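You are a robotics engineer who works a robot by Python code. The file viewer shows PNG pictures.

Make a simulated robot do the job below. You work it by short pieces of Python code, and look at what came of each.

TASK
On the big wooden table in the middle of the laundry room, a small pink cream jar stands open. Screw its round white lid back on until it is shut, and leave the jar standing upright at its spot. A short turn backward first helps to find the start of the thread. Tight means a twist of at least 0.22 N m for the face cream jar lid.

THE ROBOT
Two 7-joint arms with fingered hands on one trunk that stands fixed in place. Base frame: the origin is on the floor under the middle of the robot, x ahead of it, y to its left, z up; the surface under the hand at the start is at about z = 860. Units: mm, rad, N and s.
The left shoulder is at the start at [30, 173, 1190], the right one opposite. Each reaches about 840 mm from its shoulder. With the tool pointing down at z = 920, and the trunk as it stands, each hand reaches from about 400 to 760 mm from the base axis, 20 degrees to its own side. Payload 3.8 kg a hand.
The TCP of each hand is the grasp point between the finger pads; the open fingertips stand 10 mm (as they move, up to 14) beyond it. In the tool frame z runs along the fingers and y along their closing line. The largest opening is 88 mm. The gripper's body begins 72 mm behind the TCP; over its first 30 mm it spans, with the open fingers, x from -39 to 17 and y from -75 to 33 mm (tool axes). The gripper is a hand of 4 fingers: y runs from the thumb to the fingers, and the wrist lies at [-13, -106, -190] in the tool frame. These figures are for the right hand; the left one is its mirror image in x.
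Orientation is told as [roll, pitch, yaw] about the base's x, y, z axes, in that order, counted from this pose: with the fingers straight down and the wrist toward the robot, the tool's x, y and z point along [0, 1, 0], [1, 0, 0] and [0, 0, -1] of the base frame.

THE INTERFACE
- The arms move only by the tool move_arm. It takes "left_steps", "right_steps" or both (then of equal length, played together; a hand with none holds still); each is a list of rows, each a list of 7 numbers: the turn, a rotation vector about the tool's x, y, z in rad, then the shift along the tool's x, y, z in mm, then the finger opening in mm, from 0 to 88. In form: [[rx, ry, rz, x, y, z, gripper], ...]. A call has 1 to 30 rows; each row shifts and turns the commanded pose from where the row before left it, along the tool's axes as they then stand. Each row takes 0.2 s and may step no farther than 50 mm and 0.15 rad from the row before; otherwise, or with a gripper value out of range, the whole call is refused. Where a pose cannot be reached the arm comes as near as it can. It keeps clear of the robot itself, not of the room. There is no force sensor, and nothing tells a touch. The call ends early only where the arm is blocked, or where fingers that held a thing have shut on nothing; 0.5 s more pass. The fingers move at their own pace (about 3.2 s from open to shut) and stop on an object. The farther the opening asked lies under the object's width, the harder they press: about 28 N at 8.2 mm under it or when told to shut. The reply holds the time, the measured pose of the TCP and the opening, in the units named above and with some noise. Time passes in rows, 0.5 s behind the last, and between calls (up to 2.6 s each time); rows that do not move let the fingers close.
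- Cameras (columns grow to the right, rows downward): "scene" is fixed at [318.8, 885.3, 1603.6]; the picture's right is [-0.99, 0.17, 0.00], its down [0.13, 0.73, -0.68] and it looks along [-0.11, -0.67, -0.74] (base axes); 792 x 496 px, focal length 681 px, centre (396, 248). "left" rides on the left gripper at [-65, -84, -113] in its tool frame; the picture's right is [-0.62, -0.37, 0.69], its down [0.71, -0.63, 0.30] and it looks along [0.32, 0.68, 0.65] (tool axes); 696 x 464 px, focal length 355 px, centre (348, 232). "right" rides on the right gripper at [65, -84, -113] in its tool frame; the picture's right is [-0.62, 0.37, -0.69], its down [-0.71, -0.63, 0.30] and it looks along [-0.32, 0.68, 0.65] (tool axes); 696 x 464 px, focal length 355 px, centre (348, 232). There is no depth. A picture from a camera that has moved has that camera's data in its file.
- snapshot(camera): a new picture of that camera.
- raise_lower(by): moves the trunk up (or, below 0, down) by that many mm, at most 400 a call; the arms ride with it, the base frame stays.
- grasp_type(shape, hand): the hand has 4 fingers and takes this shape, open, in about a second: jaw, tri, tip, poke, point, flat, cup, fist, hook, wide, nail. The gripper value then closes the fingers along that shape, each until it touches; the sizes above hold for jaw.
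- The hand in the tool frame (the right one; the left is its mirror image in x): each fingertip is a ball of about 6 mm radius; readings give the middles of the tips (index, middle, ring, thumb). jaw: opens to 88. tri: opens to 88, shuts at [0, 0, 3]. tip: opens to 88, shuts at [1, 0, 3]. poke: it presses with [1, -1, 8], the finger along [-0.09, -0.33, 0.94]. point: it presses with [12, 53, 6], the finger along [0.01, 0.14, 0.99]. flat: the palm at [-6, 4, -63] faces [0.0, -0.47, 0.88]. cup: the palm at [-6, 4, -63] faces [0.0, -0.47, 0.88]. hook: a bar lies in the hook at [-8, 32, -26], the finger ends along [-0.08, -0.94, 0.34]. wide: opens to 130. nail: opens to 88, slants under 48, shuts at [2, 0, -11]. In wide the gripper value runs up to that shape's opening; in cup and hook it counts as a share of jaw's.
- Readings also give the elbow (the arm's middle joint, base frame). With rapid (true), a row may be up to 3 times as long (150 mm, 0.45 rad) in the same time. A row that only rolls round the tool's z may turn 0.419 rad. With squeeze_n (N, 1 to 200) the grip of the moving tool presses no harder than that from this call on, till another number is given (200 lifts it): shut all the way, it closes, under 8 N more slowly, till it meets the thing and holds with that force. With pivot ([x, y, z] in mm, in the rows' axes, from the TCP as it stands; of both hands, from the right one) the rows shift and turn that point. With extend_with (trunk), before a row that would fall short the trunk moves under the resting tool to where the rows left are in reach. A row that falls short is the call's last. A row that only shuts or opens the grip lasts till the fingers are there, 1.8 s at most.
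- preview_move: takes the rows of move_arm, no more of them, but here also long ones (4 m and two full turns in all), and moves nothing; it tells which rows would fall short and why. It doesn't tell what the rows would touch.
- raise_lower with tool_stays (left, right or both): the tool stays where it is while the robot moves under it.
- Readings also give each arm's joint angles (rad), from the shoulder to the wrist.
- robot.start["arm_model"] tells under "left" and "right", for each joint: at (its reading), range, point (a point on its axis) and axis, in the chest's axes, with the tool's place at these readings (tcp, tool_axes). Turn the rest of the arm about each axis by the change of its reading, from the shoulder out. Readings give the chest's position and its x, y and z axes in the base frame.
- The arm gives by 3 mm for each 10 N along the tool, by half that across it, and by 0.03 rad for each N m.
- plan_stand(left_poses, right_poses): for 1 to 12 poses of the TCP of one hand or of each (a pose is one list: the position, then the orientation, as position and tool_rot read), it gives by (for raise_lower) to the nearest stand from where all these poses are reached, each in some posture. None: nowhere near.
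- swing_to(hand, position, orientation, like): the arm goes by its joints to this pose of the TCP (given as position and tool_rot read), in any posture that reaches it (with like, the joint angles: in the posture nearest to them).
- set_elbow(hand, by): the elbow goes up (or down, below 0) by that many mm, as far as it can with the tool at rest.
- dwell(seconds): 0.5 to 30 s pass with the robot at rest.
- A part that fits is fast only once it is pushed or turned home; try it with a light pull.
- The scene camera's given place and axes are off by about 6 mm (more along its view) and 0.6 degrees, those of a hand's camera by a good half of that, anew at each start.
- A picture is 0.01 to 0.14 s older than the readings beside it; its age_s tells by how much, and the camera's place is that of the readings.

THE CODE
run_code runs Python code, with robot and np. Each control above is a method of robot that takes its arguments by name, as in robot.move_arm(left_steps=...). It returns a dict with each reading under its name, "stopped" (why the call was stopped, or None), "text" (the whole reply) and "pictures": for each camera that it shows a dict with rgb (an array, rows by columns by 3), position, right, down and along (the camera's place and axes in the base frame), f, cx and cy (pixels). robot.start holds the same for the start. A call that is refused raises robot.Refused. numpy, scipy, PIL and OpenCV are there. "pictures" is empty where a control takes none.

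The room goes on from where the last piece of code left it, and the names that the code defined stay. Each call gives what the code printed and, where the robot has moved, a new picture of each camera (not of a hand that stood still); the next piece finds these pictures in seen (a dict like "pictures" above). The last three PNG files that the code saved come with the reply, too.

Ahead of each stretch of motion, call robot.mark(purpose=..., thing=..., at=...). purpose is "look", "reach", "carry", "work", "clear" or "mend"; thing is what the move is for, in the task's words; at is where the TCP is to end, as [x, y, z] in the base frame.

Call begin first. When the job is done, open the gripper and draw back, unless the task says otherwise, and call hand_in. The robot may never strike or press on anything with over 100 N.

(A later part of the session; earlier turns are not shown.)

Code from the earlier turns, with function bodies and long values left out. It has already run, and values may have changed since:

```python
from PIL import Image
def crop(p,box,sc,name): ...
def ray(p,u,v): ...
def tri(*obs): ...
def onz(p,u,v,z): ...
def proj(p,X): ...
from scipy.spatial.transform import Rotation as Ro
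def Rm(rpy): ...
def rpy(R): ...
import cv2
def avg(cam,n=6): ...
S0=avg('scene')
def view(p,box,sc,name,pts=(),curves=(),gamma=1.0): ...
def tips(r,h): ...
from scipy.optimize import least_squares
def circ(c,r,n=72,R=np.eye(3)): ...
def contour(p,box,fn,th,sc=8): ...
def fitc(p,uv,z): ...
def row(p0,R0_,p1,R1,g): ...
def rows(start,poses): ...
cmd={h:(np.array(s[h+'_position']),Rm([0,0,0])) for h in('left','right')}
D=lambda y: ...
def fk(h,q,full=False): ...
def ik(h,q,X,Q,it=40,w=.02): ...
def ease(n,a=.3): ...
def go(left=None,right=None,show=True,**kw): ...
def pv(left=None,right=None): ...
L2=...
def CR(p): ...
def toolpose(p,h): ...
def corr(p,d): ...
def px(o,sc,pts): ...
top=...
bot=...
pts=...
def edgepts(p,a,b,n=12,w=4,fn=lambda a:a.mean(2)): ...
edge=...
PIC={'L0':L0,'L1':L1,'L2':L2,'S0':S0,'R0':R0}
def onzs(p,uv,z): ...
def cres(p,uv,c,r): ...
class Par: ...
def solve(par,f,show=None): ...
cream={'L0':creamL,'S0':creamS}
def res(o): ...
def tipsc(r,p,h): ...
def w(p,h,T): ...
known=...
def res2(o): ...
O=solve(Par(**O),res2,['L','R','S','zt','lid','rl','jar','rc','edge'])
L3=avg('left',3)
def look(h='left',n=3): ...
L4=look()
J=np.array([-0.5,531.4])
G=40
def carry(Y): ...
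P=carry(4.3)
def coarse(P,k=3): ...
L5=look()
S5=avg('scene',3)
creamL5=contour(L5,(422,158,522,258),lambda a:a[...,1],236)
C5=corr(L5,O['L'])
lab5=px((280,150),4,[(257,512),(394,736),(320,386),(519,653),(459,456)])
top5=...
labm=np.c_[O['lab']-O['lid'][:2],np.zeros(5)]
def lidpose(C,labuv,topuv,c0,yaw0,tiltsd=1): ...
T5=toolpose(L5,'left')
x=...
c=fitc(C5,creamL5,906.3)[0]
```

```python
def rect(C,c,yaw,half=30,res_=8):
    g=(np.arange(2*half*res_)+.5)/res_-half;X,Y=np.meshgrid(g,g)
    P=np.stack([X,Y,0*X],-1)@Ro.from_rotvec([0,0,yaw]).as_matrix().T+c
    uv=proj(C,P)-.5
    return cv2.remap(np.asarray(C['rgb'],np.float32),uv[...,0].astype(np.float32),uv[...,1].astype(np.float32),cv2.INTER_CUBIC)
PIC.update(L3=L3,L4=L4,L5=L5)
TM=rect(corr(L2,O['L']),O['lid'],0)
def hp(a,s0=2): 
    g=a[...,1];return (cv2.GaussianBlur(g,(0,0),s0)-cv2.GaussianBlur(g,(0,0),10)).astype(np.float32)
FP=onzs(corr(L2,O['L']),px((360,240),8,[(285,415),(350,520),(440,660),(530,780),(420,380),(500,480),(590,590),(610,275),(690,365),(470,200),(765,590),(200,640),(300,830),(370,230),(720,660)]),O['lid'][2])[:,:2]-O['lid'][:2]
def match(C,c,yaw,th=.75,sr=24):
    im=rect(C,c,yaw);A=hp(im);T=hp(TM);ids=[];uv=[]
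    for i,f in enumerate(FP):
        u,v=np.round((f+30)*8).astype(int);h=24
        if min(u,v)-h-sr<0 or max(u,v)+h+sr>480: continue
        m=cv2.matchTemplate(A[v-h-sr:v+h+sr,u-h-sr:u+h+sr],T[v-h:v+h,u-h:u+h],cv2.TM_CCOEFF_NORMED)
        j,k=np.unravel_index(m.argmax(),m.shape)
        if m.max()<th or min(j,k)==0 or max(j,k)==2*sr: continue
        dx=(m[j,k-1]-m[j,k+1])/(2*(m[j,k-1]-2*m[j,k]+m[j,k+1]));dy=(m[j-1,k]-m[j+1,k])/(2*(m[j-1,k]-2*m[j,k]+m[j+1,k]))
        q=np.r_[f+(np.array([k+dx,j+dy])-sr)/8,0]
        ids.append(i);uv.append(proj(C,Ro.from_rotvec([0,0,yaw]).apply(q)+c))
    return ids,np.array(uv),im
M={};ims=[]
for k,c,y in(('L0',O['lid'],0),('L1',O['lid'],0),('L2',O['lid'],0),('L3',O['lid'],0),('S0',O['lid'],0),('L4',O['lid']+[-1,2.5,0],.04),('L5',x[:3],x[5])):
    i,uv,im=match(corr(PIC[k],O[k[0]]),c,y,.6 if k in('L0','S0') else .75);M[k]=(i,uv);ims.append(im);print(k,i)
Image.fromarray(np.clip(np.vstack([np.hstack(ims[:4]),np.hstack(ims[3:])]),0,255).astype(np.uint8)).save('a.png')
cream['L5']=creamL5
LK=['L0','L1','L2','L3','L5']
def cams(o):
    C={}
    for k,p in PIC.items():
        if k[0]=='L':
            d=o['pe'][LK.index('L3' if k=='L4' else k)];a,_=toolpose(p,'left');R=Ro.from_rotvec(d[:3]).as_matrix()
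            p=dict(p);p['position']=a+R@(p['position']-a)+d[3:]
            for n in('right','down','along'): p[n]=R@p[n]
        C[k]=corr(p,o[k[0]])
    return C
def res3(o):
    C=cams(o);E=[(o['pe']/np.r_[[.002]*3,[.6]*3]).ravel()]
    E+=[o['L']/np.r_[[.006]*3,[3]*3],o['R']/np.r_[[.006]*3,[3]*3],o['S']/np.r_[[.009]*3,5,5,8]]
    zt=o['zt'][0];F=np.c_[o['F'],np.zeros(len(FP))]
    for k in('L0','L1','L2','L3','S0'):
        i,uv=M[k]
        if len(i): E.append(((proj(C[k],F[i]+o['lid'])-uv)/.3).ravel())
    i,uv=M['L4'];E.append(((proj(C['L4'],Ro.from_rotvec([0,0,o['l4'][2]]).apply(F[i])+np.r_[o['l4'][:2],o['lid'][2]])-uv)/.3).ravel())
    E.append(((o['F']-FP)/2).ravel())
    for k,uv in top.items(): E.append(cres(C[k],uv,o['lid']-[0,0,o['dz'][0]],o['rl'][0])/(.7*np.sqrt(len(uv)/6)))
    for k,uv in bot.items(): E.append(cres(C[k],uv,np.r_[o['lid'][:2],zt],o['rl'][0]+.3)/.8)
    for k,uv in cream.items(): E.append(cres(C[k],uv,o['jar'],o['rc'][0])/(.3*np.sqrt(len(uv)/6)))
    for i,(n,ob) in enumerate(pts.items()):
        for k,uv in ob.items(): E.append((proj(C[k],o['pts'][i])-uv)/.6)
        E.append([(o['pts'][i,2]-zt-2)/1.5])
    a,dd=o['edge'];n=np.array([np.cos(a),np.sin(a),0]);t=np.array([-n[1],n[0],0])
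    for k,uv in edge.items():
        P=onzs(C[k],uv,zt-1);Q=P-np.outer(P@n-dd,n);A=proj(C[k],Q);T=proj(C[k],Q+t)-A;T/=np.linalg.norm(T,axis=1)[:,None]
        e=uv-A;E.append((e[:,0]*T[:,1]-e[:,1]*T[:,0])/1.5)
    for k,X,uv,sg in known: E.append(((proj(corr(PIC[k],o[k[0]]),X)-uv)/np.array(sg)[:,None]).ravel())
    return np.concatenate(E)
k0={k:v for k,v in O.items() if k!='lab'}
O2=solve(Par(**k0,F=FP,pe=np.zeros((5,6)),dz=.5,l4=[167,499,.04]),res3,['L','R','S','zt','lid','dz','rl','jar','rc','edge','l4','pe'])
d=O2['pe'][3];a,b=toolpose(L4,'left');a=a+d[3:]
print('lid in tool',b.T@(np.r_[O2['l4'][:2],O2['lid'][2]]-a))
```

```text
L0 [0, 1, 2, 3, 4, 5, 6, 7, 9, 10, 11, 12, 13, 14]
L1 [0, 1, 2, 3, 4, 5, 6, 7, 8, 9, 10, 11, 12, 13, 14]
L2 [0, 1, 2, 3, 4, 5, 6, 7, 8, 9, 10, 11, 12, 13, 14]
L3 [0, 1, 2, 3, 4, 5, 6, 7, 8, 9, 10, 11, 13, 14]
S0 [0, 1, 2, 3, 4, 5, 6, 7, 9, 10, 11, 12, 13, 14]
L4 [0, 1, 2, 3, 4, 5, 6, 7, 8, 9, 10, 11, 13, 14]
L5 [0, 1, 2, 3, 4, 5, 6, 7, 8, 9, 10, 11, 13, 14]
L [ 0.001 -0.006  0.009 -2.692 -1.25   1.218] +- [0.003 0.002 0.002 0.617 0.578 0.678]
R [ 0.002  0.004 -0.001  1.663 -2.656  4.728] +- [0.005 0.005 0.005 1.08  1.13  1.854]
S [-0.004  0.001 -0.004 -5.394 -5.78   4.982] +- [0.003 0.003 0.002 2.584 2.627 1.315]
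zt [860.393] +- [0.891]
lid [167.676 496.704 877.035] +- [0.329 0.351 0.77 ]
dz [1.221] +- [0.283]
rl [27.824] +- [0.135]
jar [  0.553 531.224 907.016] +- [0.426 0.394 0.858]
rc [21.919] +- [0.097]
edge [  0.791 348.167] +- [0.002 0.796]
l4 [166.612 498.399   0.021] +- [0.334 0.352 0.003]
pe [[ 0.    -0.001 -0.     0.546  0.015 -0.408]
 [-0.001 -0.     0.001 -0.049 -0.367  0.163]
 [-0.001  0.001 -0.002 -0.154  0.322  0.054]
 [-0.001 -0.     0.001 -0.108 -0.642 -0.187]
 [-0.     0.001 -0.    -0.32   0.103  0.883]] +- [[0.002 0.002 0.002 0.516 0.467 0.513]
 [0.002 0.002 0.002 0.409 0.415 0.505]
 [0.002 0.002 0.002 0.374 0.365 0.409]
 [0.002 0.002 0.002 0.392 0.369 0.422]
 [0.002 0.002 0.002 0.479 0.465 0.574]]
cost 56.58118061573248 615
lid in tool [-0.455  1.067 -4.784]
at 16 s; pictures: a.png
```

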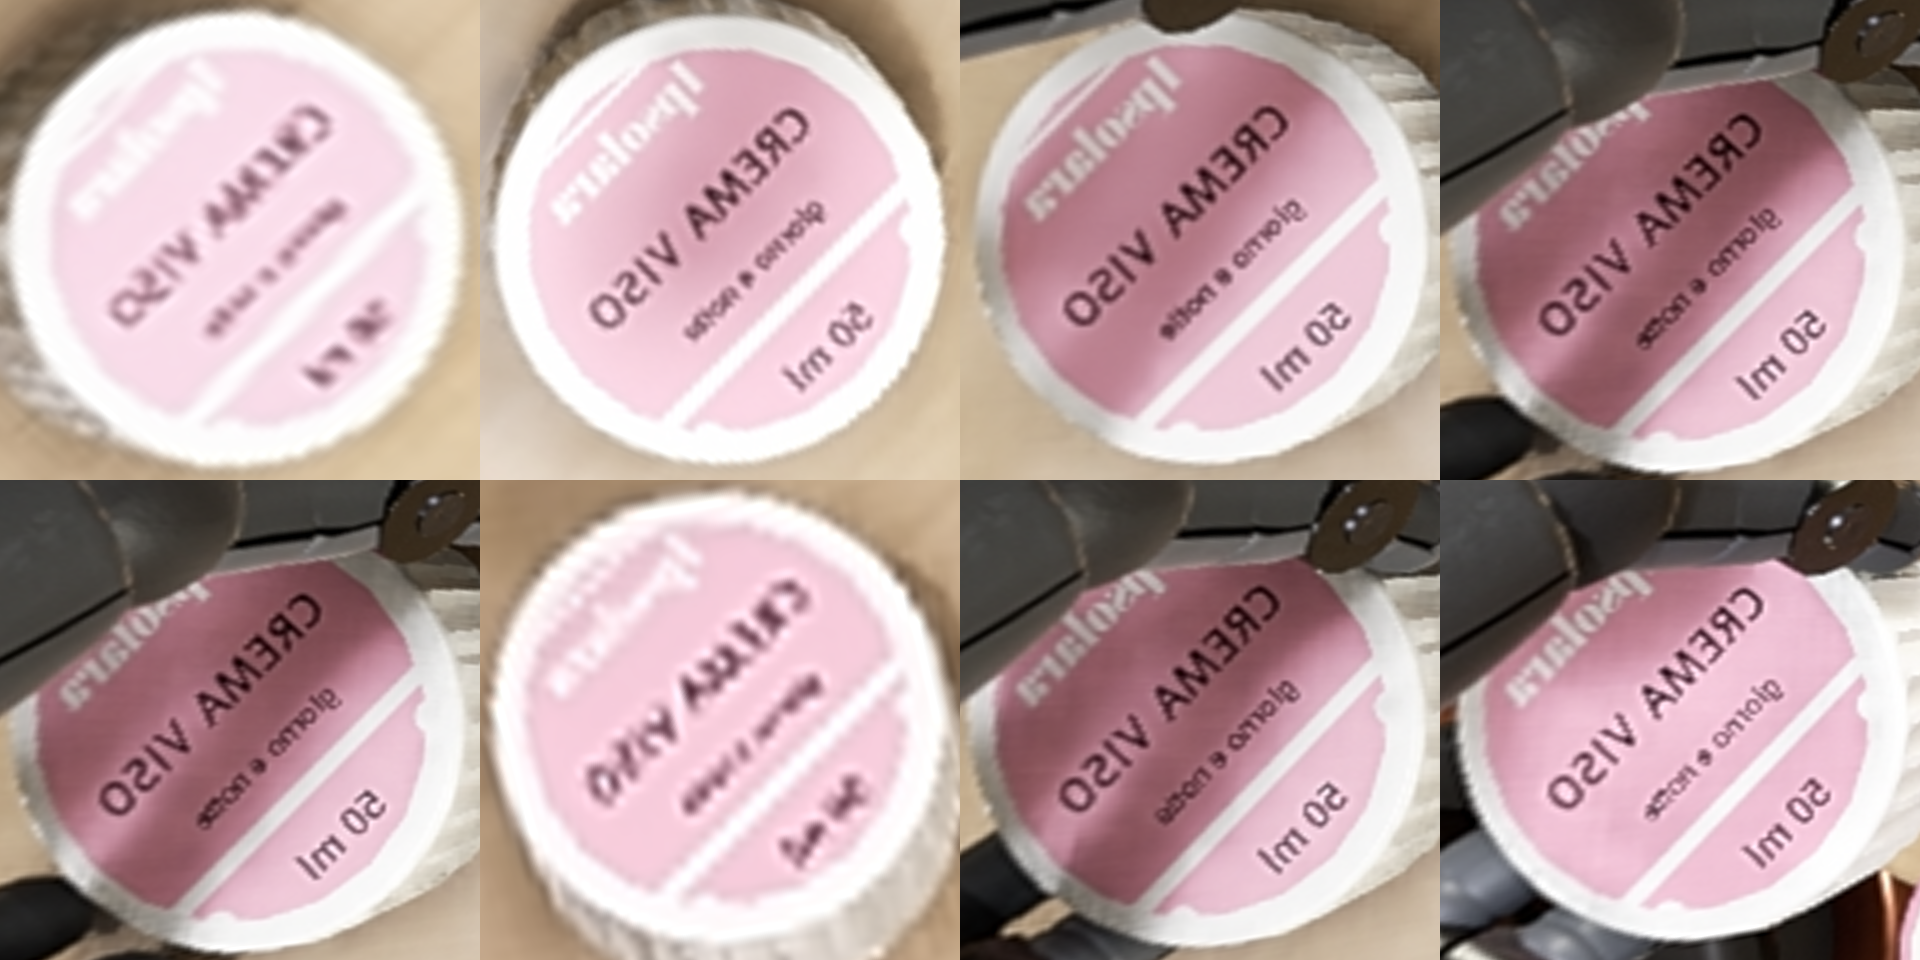

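```python
O=dict(O,**O2)
def getcmd(h,n=40):
    rng=np.random.default_rng(0);dat=[]
    for i in range(n):
        rv=Ro.random(random_state=i).as_rotvec()*.6;t=rng.uniform(-150,150,3)
        r=robot.preview_move(**{h+'_steps':[[*map(float,rv),*map(float,t),40]]})
        k=[k for k in r if 'fingertips at the last' in k][0];dat.append((Ro.from_rotvec(rv).as_matrix(),t,np.array(r[k])))
    def f(x):
        R=Ro.from_rotvec(x[3:6]).as_matrix()@cmd[h][1];T=x[6:].reshape(4,3)
        return np.concatenate([(x[:3]+(T@Q.T+t)@R.T-F).ravel() for Q,t,F in dat])
    r=least_squares(f,np.r_[cmd[h][0],np.zeros(15)])
    print(r.x[6:].reshape(4,3),r.fun.std())
    return r.x[:3],Ro.from_rotvec(r.x[3:6]).as_matrix()@cmd[h][1]
import time;t0=time.time()
a,b=getcmd('left',16);print(a,rpy(b),cmd['left'][0],rpy(cmd['left'][1]),time.time()-t0)
```

```text
[[ -8.047  31.041   4.031]
 [  7.126  29.95    2.998]
 [ 20.974  -4.053 -56.044]
 [ -0.91  -31.969   2.87 ]] 0.2594598263929027
[ 53.696 521.809 936.224] [ 0.003 -0.004 -2.086] [ 55. 520. 936.] [ 0.     0.    -2.083] 5.066546678543091
at 16 s; pictures: scene
```

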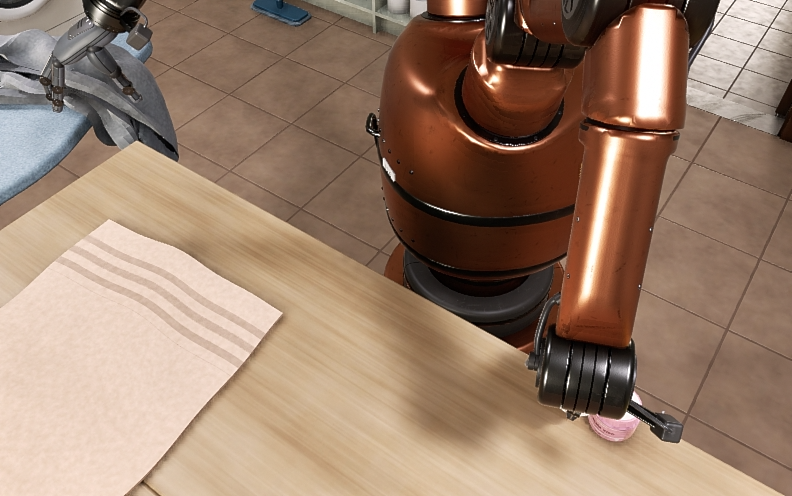

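```python
cmd['left']=(a,b)
J=np.array([0.5,531.2]);OFF=np.array([-0.6,0.7,0])
def at(z,y,c=None,g=None):
    c=J if c is None else c
    return (np.r_[c,z]-D(y)@OFF,D(y),G if g is None else g)
p0=cmd['left'][0];p1=at(922,4.5)[0]
P=[(np.r_[(p0+(p1-p0)*u)[:2],p0[2]+(p1[2]-p0[2])*u**2],D(4.2+.3*u),G) for u in ease(7,.4)]
pv(left=P)
r6=go(left=P);L6=look();S6=avg('scene',3)
def lidw(p):
    a,b=toolpose(p,'left');return a+b@[-.5,1,-4.8]
def ov(p,name='a.png',box=(290,200,530,430),sc=5):
    c=lidw(p);print('lid top',c)
    view(corr(p,O['L']),box,sc,name,curves=[circ(c-[0,0,1.2],27.8),circ(c-[0,0,16.6],28.1),circ([*J,907],24.5),circ([*J,893],24.5),circ([*J,891],26.8),circ([*J,863],26.8)])
ov(L6);view(L6,(290,200,530,430),5,'b.png')
ov(L5,'c.png',(415,150,575,295),7)
```

```text
every row is in reach
left fingertips at the last pose, as now bent (base frame): [[-13.0, 503.0, 918.0], [2.0, 501.0, 919.0], [23.0, 531.0, 978.0], [7.0, 563.0, 919.0]]
left cmd [  1.234 531.758 922.   ] [ 0.     0.    -1.783] | got [1.2, 530.8, 920.6] [-0.001, -0.003, -1.785] 46.9 
  q [1.747, 0.604, 0.264, 1.684, 2.859, -1.185, 0.023] 
  tips [[-7.6, 31.3, 4.5], [6.8, 30.0, 3.6], [20.8, -4.1, -55.4], [-0.3, -32.7, 3.1]]
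left true [  0.795 531.694 920.201] [-0.001 -0.005 -1.785]
lid top [  0.104 530.843 925.006]
lid top [ 54.826 521.153 940.251]
at 17 s; pictures: scene, left, a.png, b.png, c.png
```

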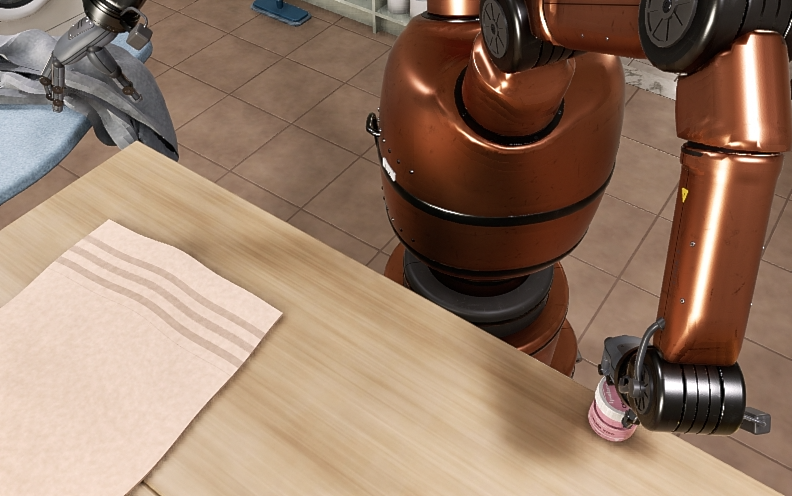

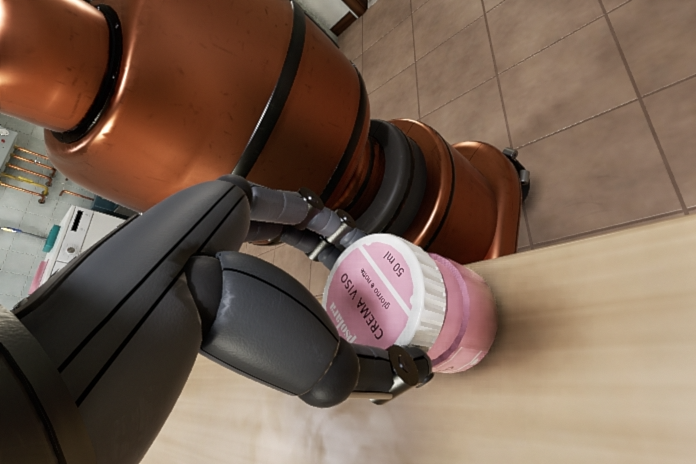

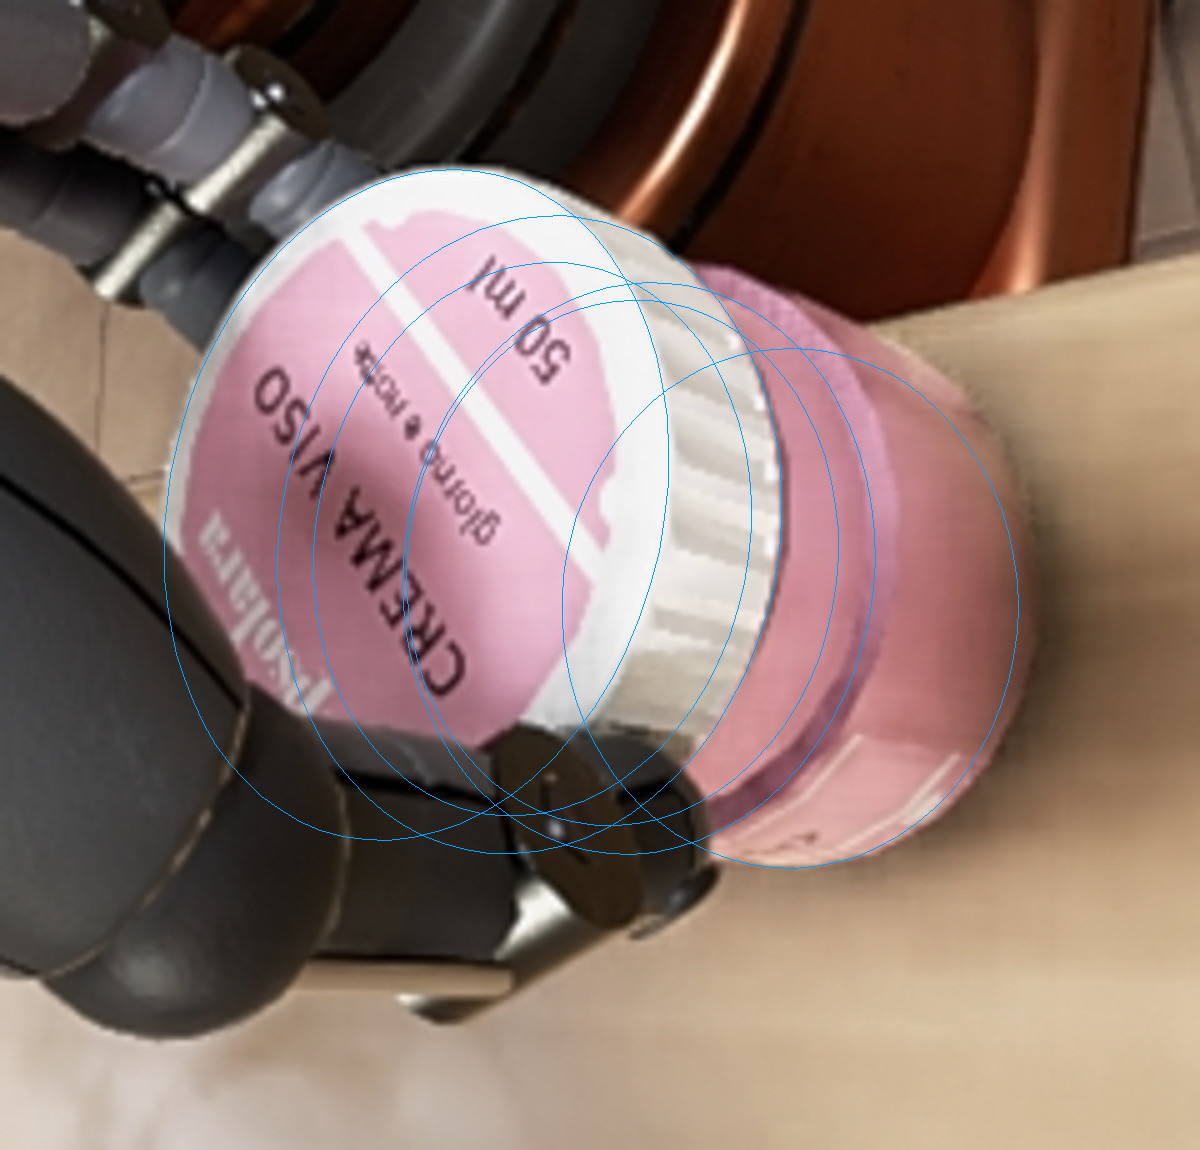

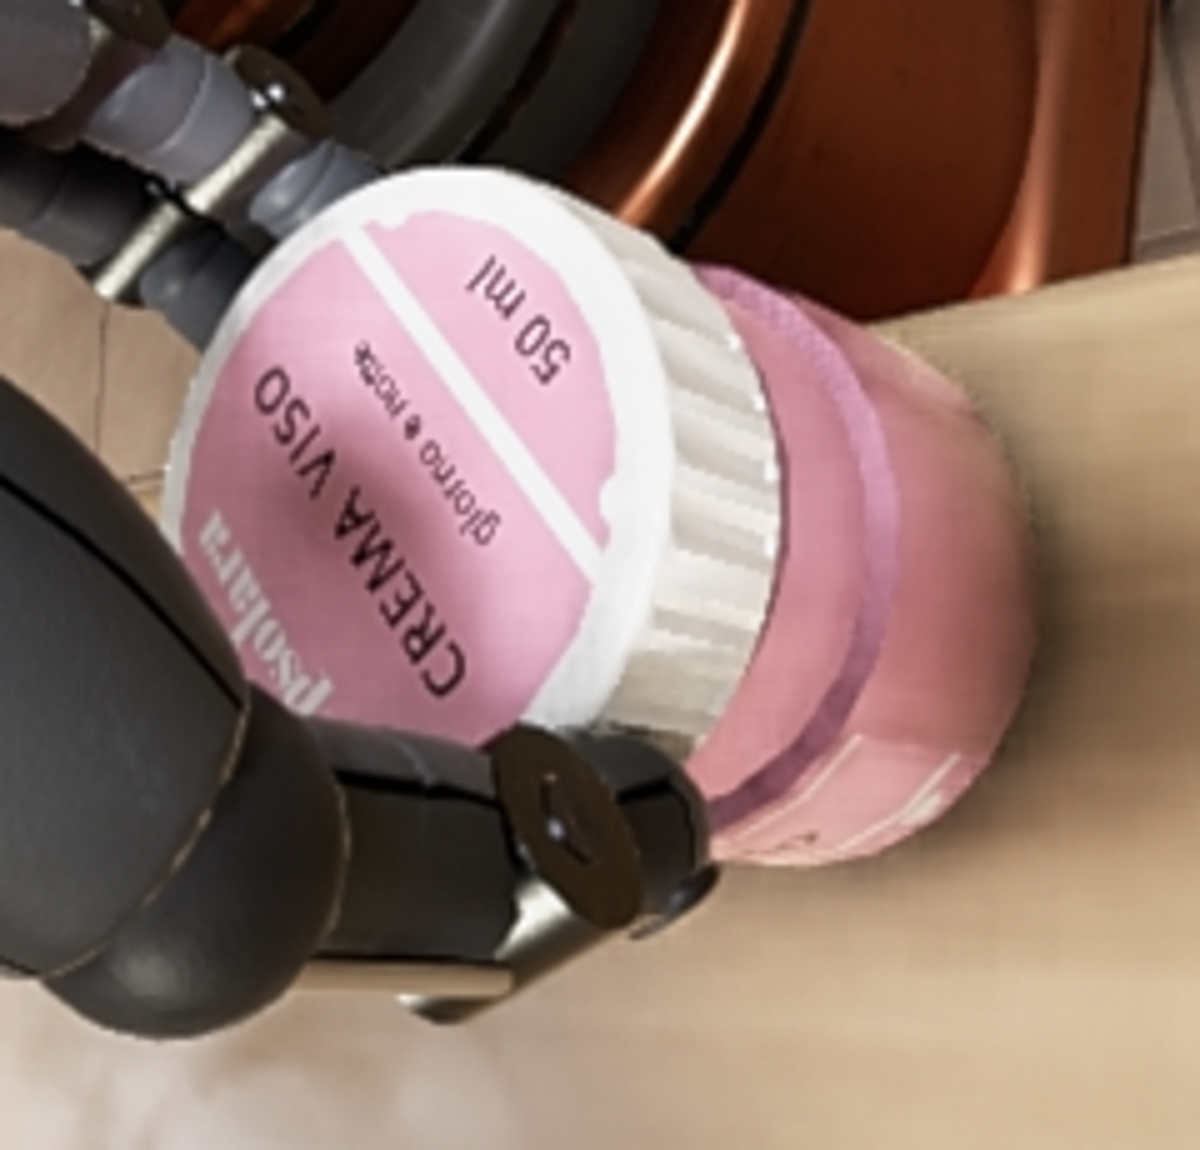

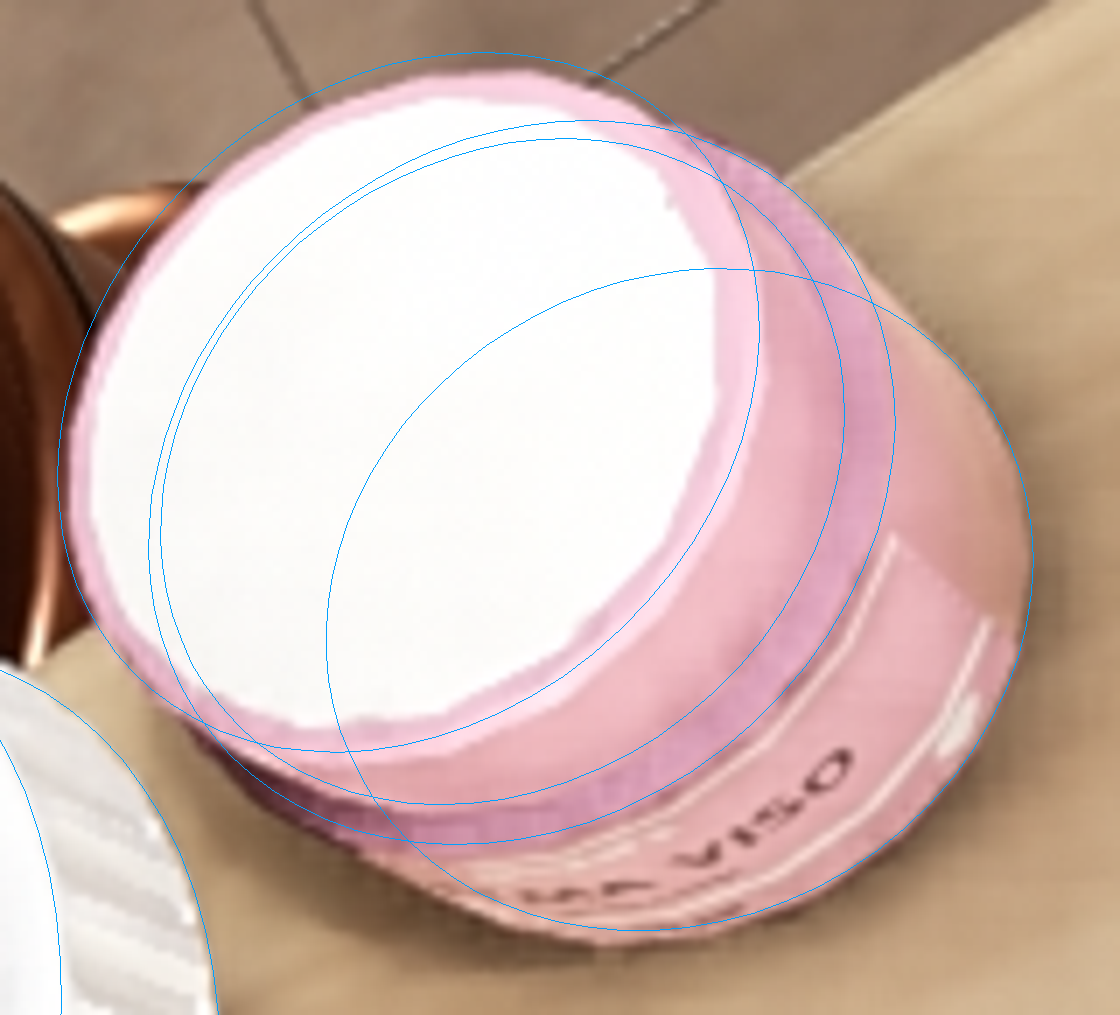

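```python
C5=cams(O)['L5'];C6=corr(L6,O['L'])
sh5=px((415,150),7,[(690,127),(780,178),(850,260),(885,380),(870,520),(800,670),(680,780),(560,838),(450,858),(340,845),(260,800)])
nk5=px((415,150),7,[(800,260),(842,380),(830,520),(770,640),(660,745),(540,800),(430,812),(340,795)])
bt5=px((415,150),7,[(960,365),(1020,470),(1030,570),(1010,690),(940,800),(820,890),(700,935),(600,942),(480,905)])
sh6=px((290,200),5,[(700,264),(770,284),(840,345),(885,430),(898,540),(880,650),(830,745),(770,810),(720,835)])
nk6=px((290,200),5,[(760,308),(820,370),(860,470),(865,570),(835,680),(780,755),(720,797)])
bt6=px((290,200),5,[(990,420),(1030,510),(1040,610),(1015,720),(950,810),(860,858),(790,867)])
Z={}
for n,uv in(('sh',sh5),('nk',nk5),('bt',bt5)):
    r=least_squares(lambda x:cres(C5,uv,np.r_[O['jar'][:2],x[0]],x[1]),[890,26]);Z[n]=r.x;print(n,r.x,r.fun.std())
def jarfit(C,sh,nk,bt,zs=1):
    r=least_squares(lambda x:np.concatenate([cres(C,uv,np.r_[x[:2],Z[n][0]+x[2]],Z[n][1])/.5 for n,uv in(('sh',sh),('nk',nk),('bt',bt)) if uv is not None]+[[x[2]/zs]]),[*J,0]);print(r.x,r.fun.std());return r.x
jarfit(C6,sh6,nk6,bt6);jarfit(C6,sh6,nk6,bt6,.01)
c=lidw(L6)
cv=[circ([*J,Z['sh'][0]],Z['sh'][1]),circ([*J,Z['bt'][0]],Z['bt'][1])]
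a=view(corr(S0,O['S']),(575,360,655,455),9,None,curves=cv);b=view(corr(S6,O['S']),(575,360,655,455),9,None,curves=cv+[circ(c-[0,0,1.2],27.8),circ(c-[0,0,16.6],28.1)])
def side(ims,name):
    im=Image.new('RGB',(sum(i.width for i in ims),max(i.height for i in ims)));x=0
    for i in ims: im.paste(i,(x,0));x+=i.width
    im.save(name)
side([a,b],'a.png')
```

```text
sh [893.627  27.344] 0.5709018900187264
nk [893.398  24.603] 0.15621656614050614
bt [864.748  27.282] 0.31167143137306413
[ -2.134 532.925   0.222] 0.9790801989461533
[ -2.095 532.829   0.   ] 0.9801084796496989
at 17 s; pictures: a.png
```

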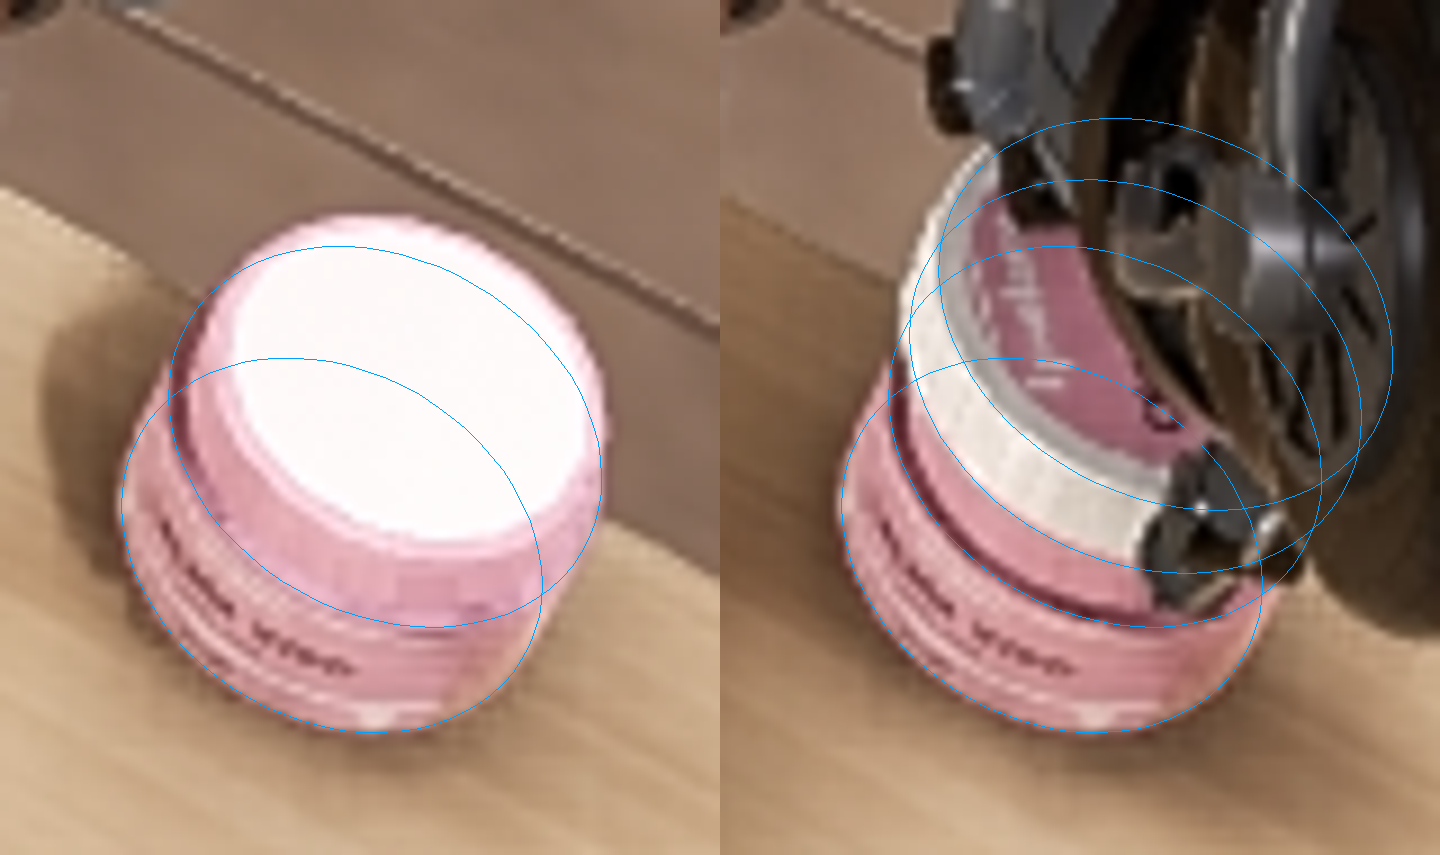

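```python
Jc=J+[-1.7,0.9]
P=[at(921.5,4.5,Jc),at(920,4.5,Jc),at(918,4.5,Jc),at(916,4.5,Jc),at(914,4.5,Jc)]
r7=go(left=P);L7=look();S7=avg('scene',3)
def lidtool(p,x0=[-.5,1,-4.8],yaw0=None,tsd=1):
    a,b=toolpose(p,'left');C=corr(p,O['L']);y=rpy(b)[2]-(LY if yaw0 is None else yaw0)
    c=a+b@x0;i,uv,_=match(C,c,y,.7);F=np.c_[O['F'],np.zeros(len(FP))][i]
    def f(x):
        R=Ro.from_rotvec([x[3],x[4],0])*Ro.from_rotvec([0,0,x[5]]);return np.r_[(proj(C,R.apply(F)+x[:3])-uv).ravel()/.3,x[3:5]/tsd]
    r=least_squares(f,[*c,0,0,y],x_scale='jac',loss='soft_l1');x=r.x
    print(len(i),'lid world',x[:3],'tilt',x[3:5],'yaw',round(x[5],3),'| in tool',b.T@(x[:3]-a),'rel yaw',round(rpy(b)[2]-x[5],3),'rms',r.fun.std().round(2));return x
LY=2.28
for p in(L4,L5,L6,L7): lidtool(p)
def both(Lp,Sp,name='a.png'):
    side([view(Lp,(290,200,530,430),4,None),view(Sp,(570,355,660,460),9,None)],name)
both(L7,S7)
```

```text
left cmd [ -0.466 532.658 914.   ] [ 0.     0.    -1.783] | got [-0.3, 533.9, 912.9] [-0.004, -0.003, -1.788] 46.9 
  q [1.848, 0.648, 0.403, 1.672, 2.77, -1.196, 0.093] 
  tips [[-7.6, 31.3, 4.5], [6.8, 30.0, 3.6], [20.8, -4.1, -55.4], [-0.3, -32.7, 3.1]]
left true [ -0.897 534.159 913.401] [-0.004 -0.003 -1.786]
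15 lid world [166.829 499.017 877.355] tilt [0.003 0.001] yaw 0.02 | in tool [-0.52   0.977 -4.917] rel yaw 2.282 rms 0.37
14 lid world [ 54.715 521.566 940.685] tilt [-0.004 -0.001] yaw -4.367 | in tool [-0.8    0.696 -5.236] rel yaw 2.282 rms 0.21
14 lid world [ -0.143 531.249 925.481] tilt [-0.003 -0.002] yaw -4.066 | in tool [-0.828  0.658 -5.276] rel yaw 2.281 rms 0.25
14 lid world [ -1.83  533.723 918.703] tilt [-0.002  0.   ] yaw -4.067 | in tool [-0.839  0.642 -5.297] rel yaw 2.281 rms 0.25
at 19 s; pictures: scene, left, a.png
```

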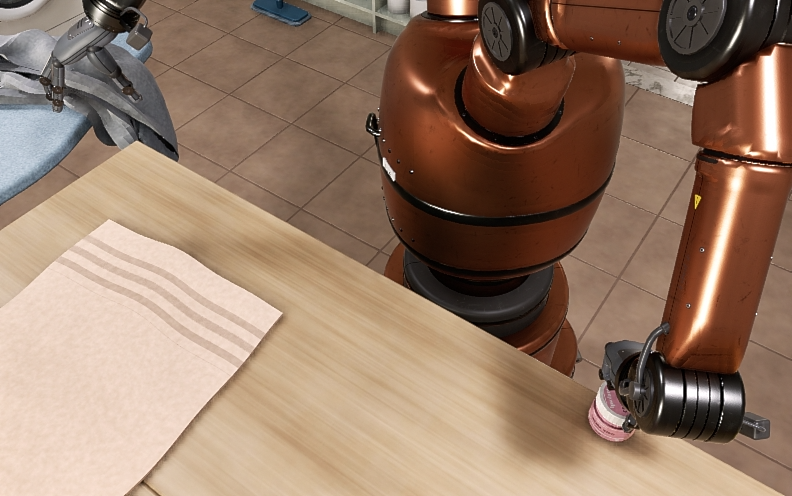

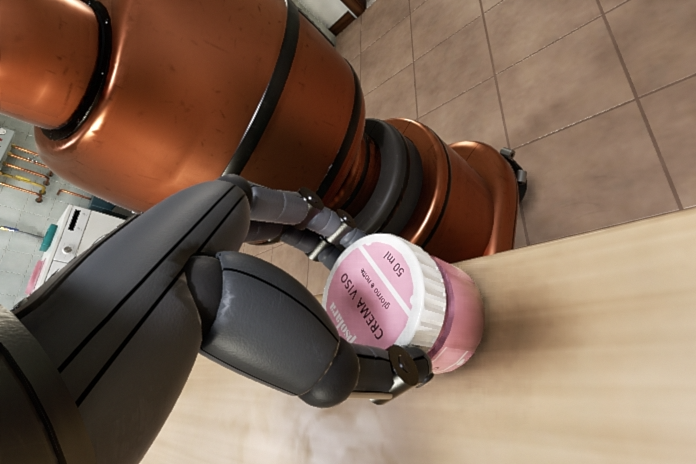

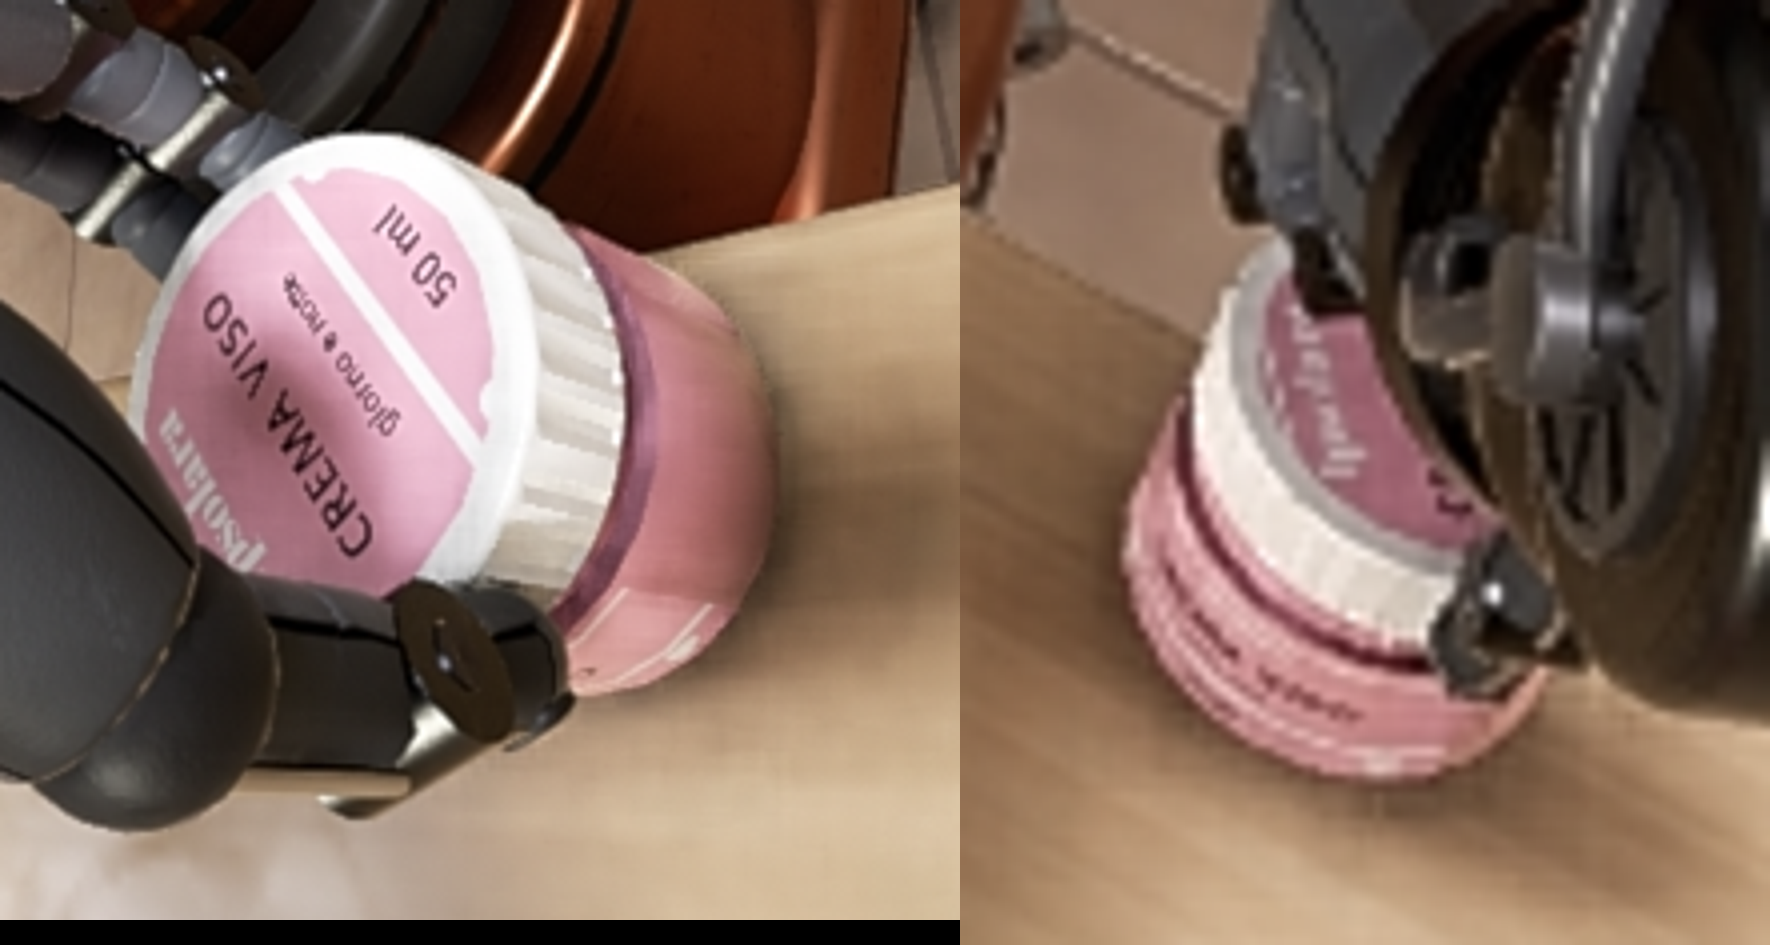

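```python
jarfit(corr(L7,O['L']),px((290,200),4,[(590,248),(630,295),(652,370),(655,460),(635,540),(600,600),(565,638)]),None,px((290,200),4,[(735,320),(770,400),(778,480),(760,570),(715,645),(650,685),(595,694)]))
Jc=J+[-1.2,0.3]
P=[at(z,4.5,Jc) for z in(912.5,911,909.5,908)]
r8=go(left=P);L8=look();S8=avg('scene',3);lidtool(L8);both(L8,S8)
```

```text
[ -1.245 533.49    0.316] 1.2226320067827956
left cmd [  0.034 532.058 908.   ] [ 0.     0.    -1.783] | got [0.5, 531.9, 908.3] [-0.004, -0.003, -1.788] 46.9 
  q [1.843, 0.66, 0.4, 1.67, 2.765, -1.185, 0.096] 
  tips [[-7.6, 31.3, 4.5], [6.8, 30.0, 3.6], [20.8, -4.1, -55.4], [-0.3, -32.7, 3.1]]
left true [ -0.446 532.162 907.571] [-0.002 -0.004 -1.786]
14 lid world [ -1.359 531.655 912.761] tilt [-0.003 -0.003] yaw -4.066 | in tool [-0.792  0.713 -5.186] rel yaw 2.28 rms 0.27
at 20 s; pictures: scene, left, a.png
```

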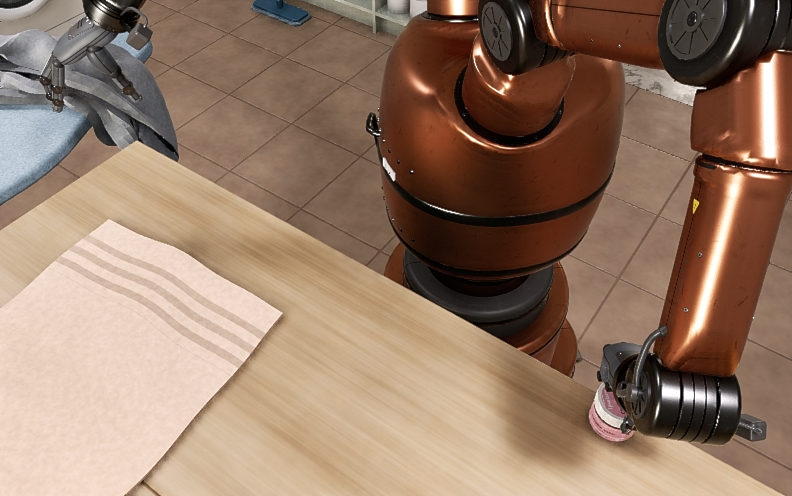

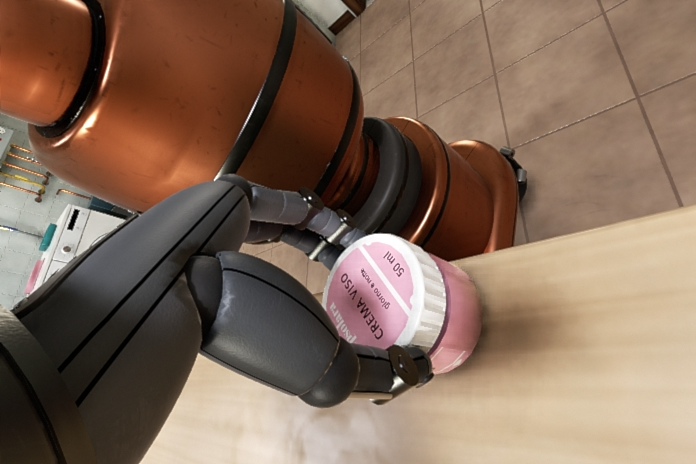

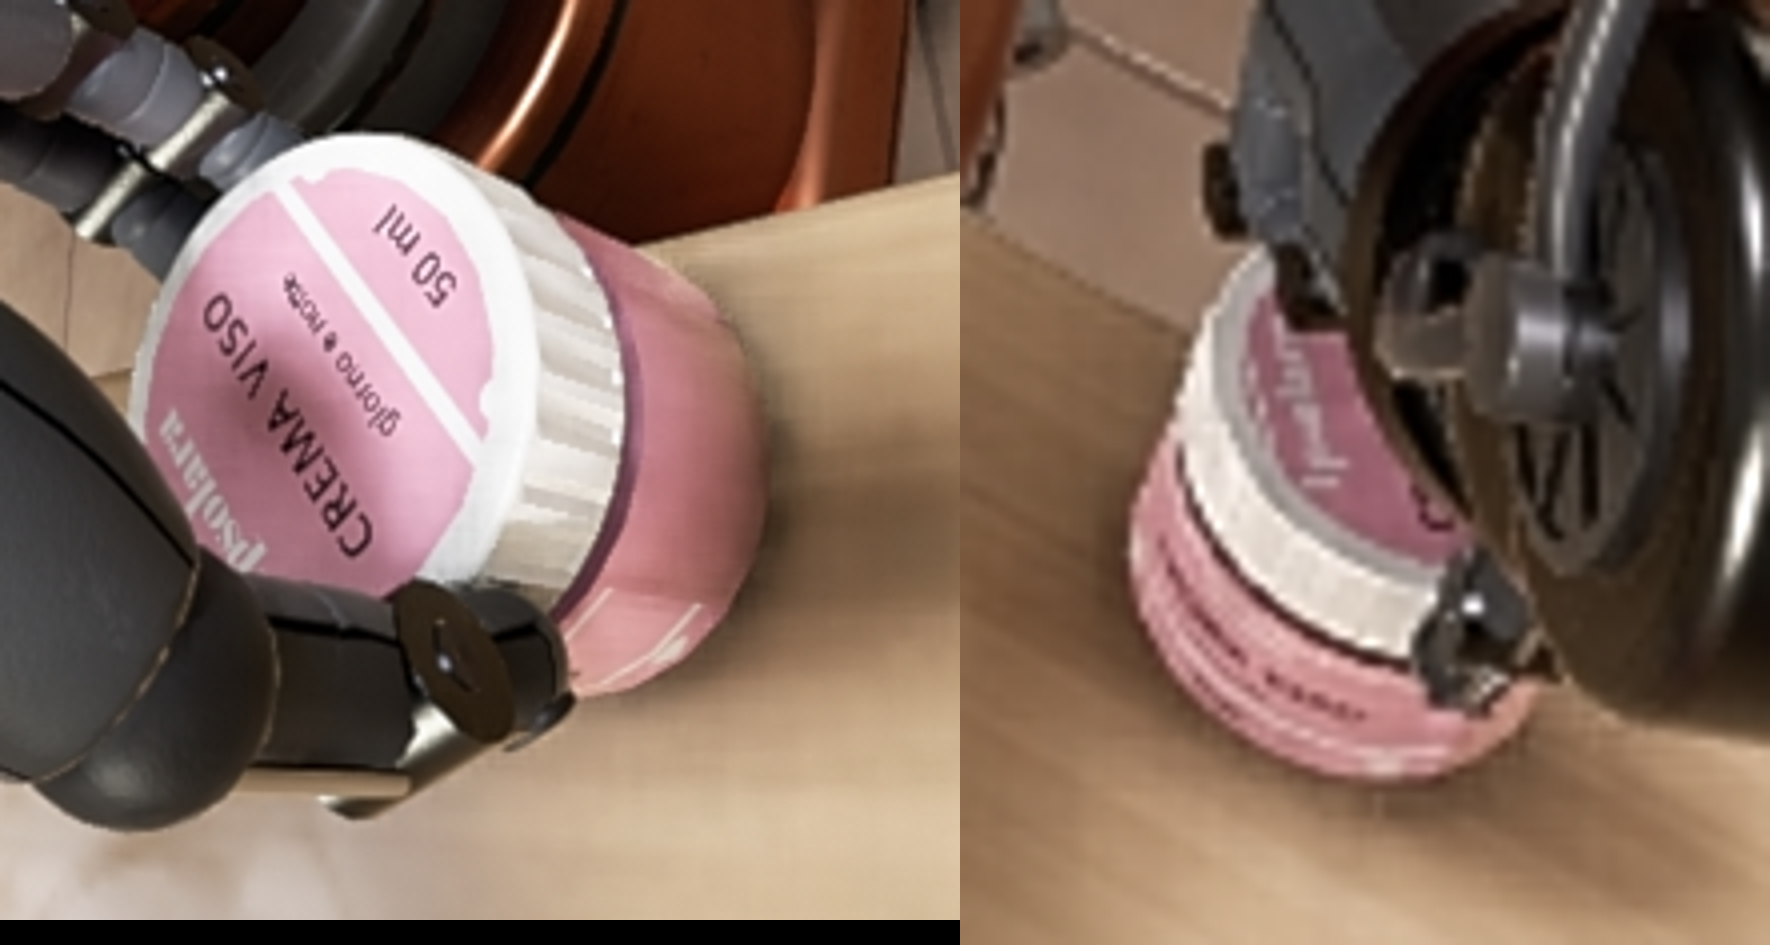

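```python
robot.mark(purpose='work',thing='round white lid',at=[0,532,905])
OFF=np.array([-0.8,0.7,0])
P=[at(907,4.5,Jc),at(906,4.5,Jc)]+[at(906,4.5+.6*u,Jc) for u in ease(7,.3)]
pv(left=P)
r9=go(left=P);L9=look();S9=avg('scene',3);lidtool(L9);both(L9,S9)
side([view(corr(p,O['S']),(580,370,650,450),6,None,curves=cv) for p in(S6,S7,S8,S9)],'b.png')
```

```text
every row is in reach
left fingertips at the last pose, as now bent (base frame): [[4.0, 501.0, 902.0], [17.0, 507.0, 903.0], [18.0, 544.0, 962.0], [-13.0, 562.0, 903.0]]
left cmd [ -0.224 532.45  906.   ] [ 0.     0.    -1.183] | got [-1.2, 533.3, 906.6] [-0.003, -0.003, -1.185] 46.6 
  q [2.192, 0.77, 0.735, 1.637, 2.868, -1.169, 0.511] 
  tips [[-8.6, 29.8, 3.9], [6.8, 30.0, 3.6], [20.8, -4.1, -55.4], [0.1, -31.5, 3.2]]
left true [ -0.985 532.196 906.317] [-0.003 -0.003 -1.182]
12 lid world [ -1.328 531.472 911.851] tilt [-0.005 -0.001] yaw -3.477 | in tool [-0.61   0.556 -5.53 ] rel yaw 2.295 rms 0.39
at 22 s; pictures: scene, left, a.png, b.png
```

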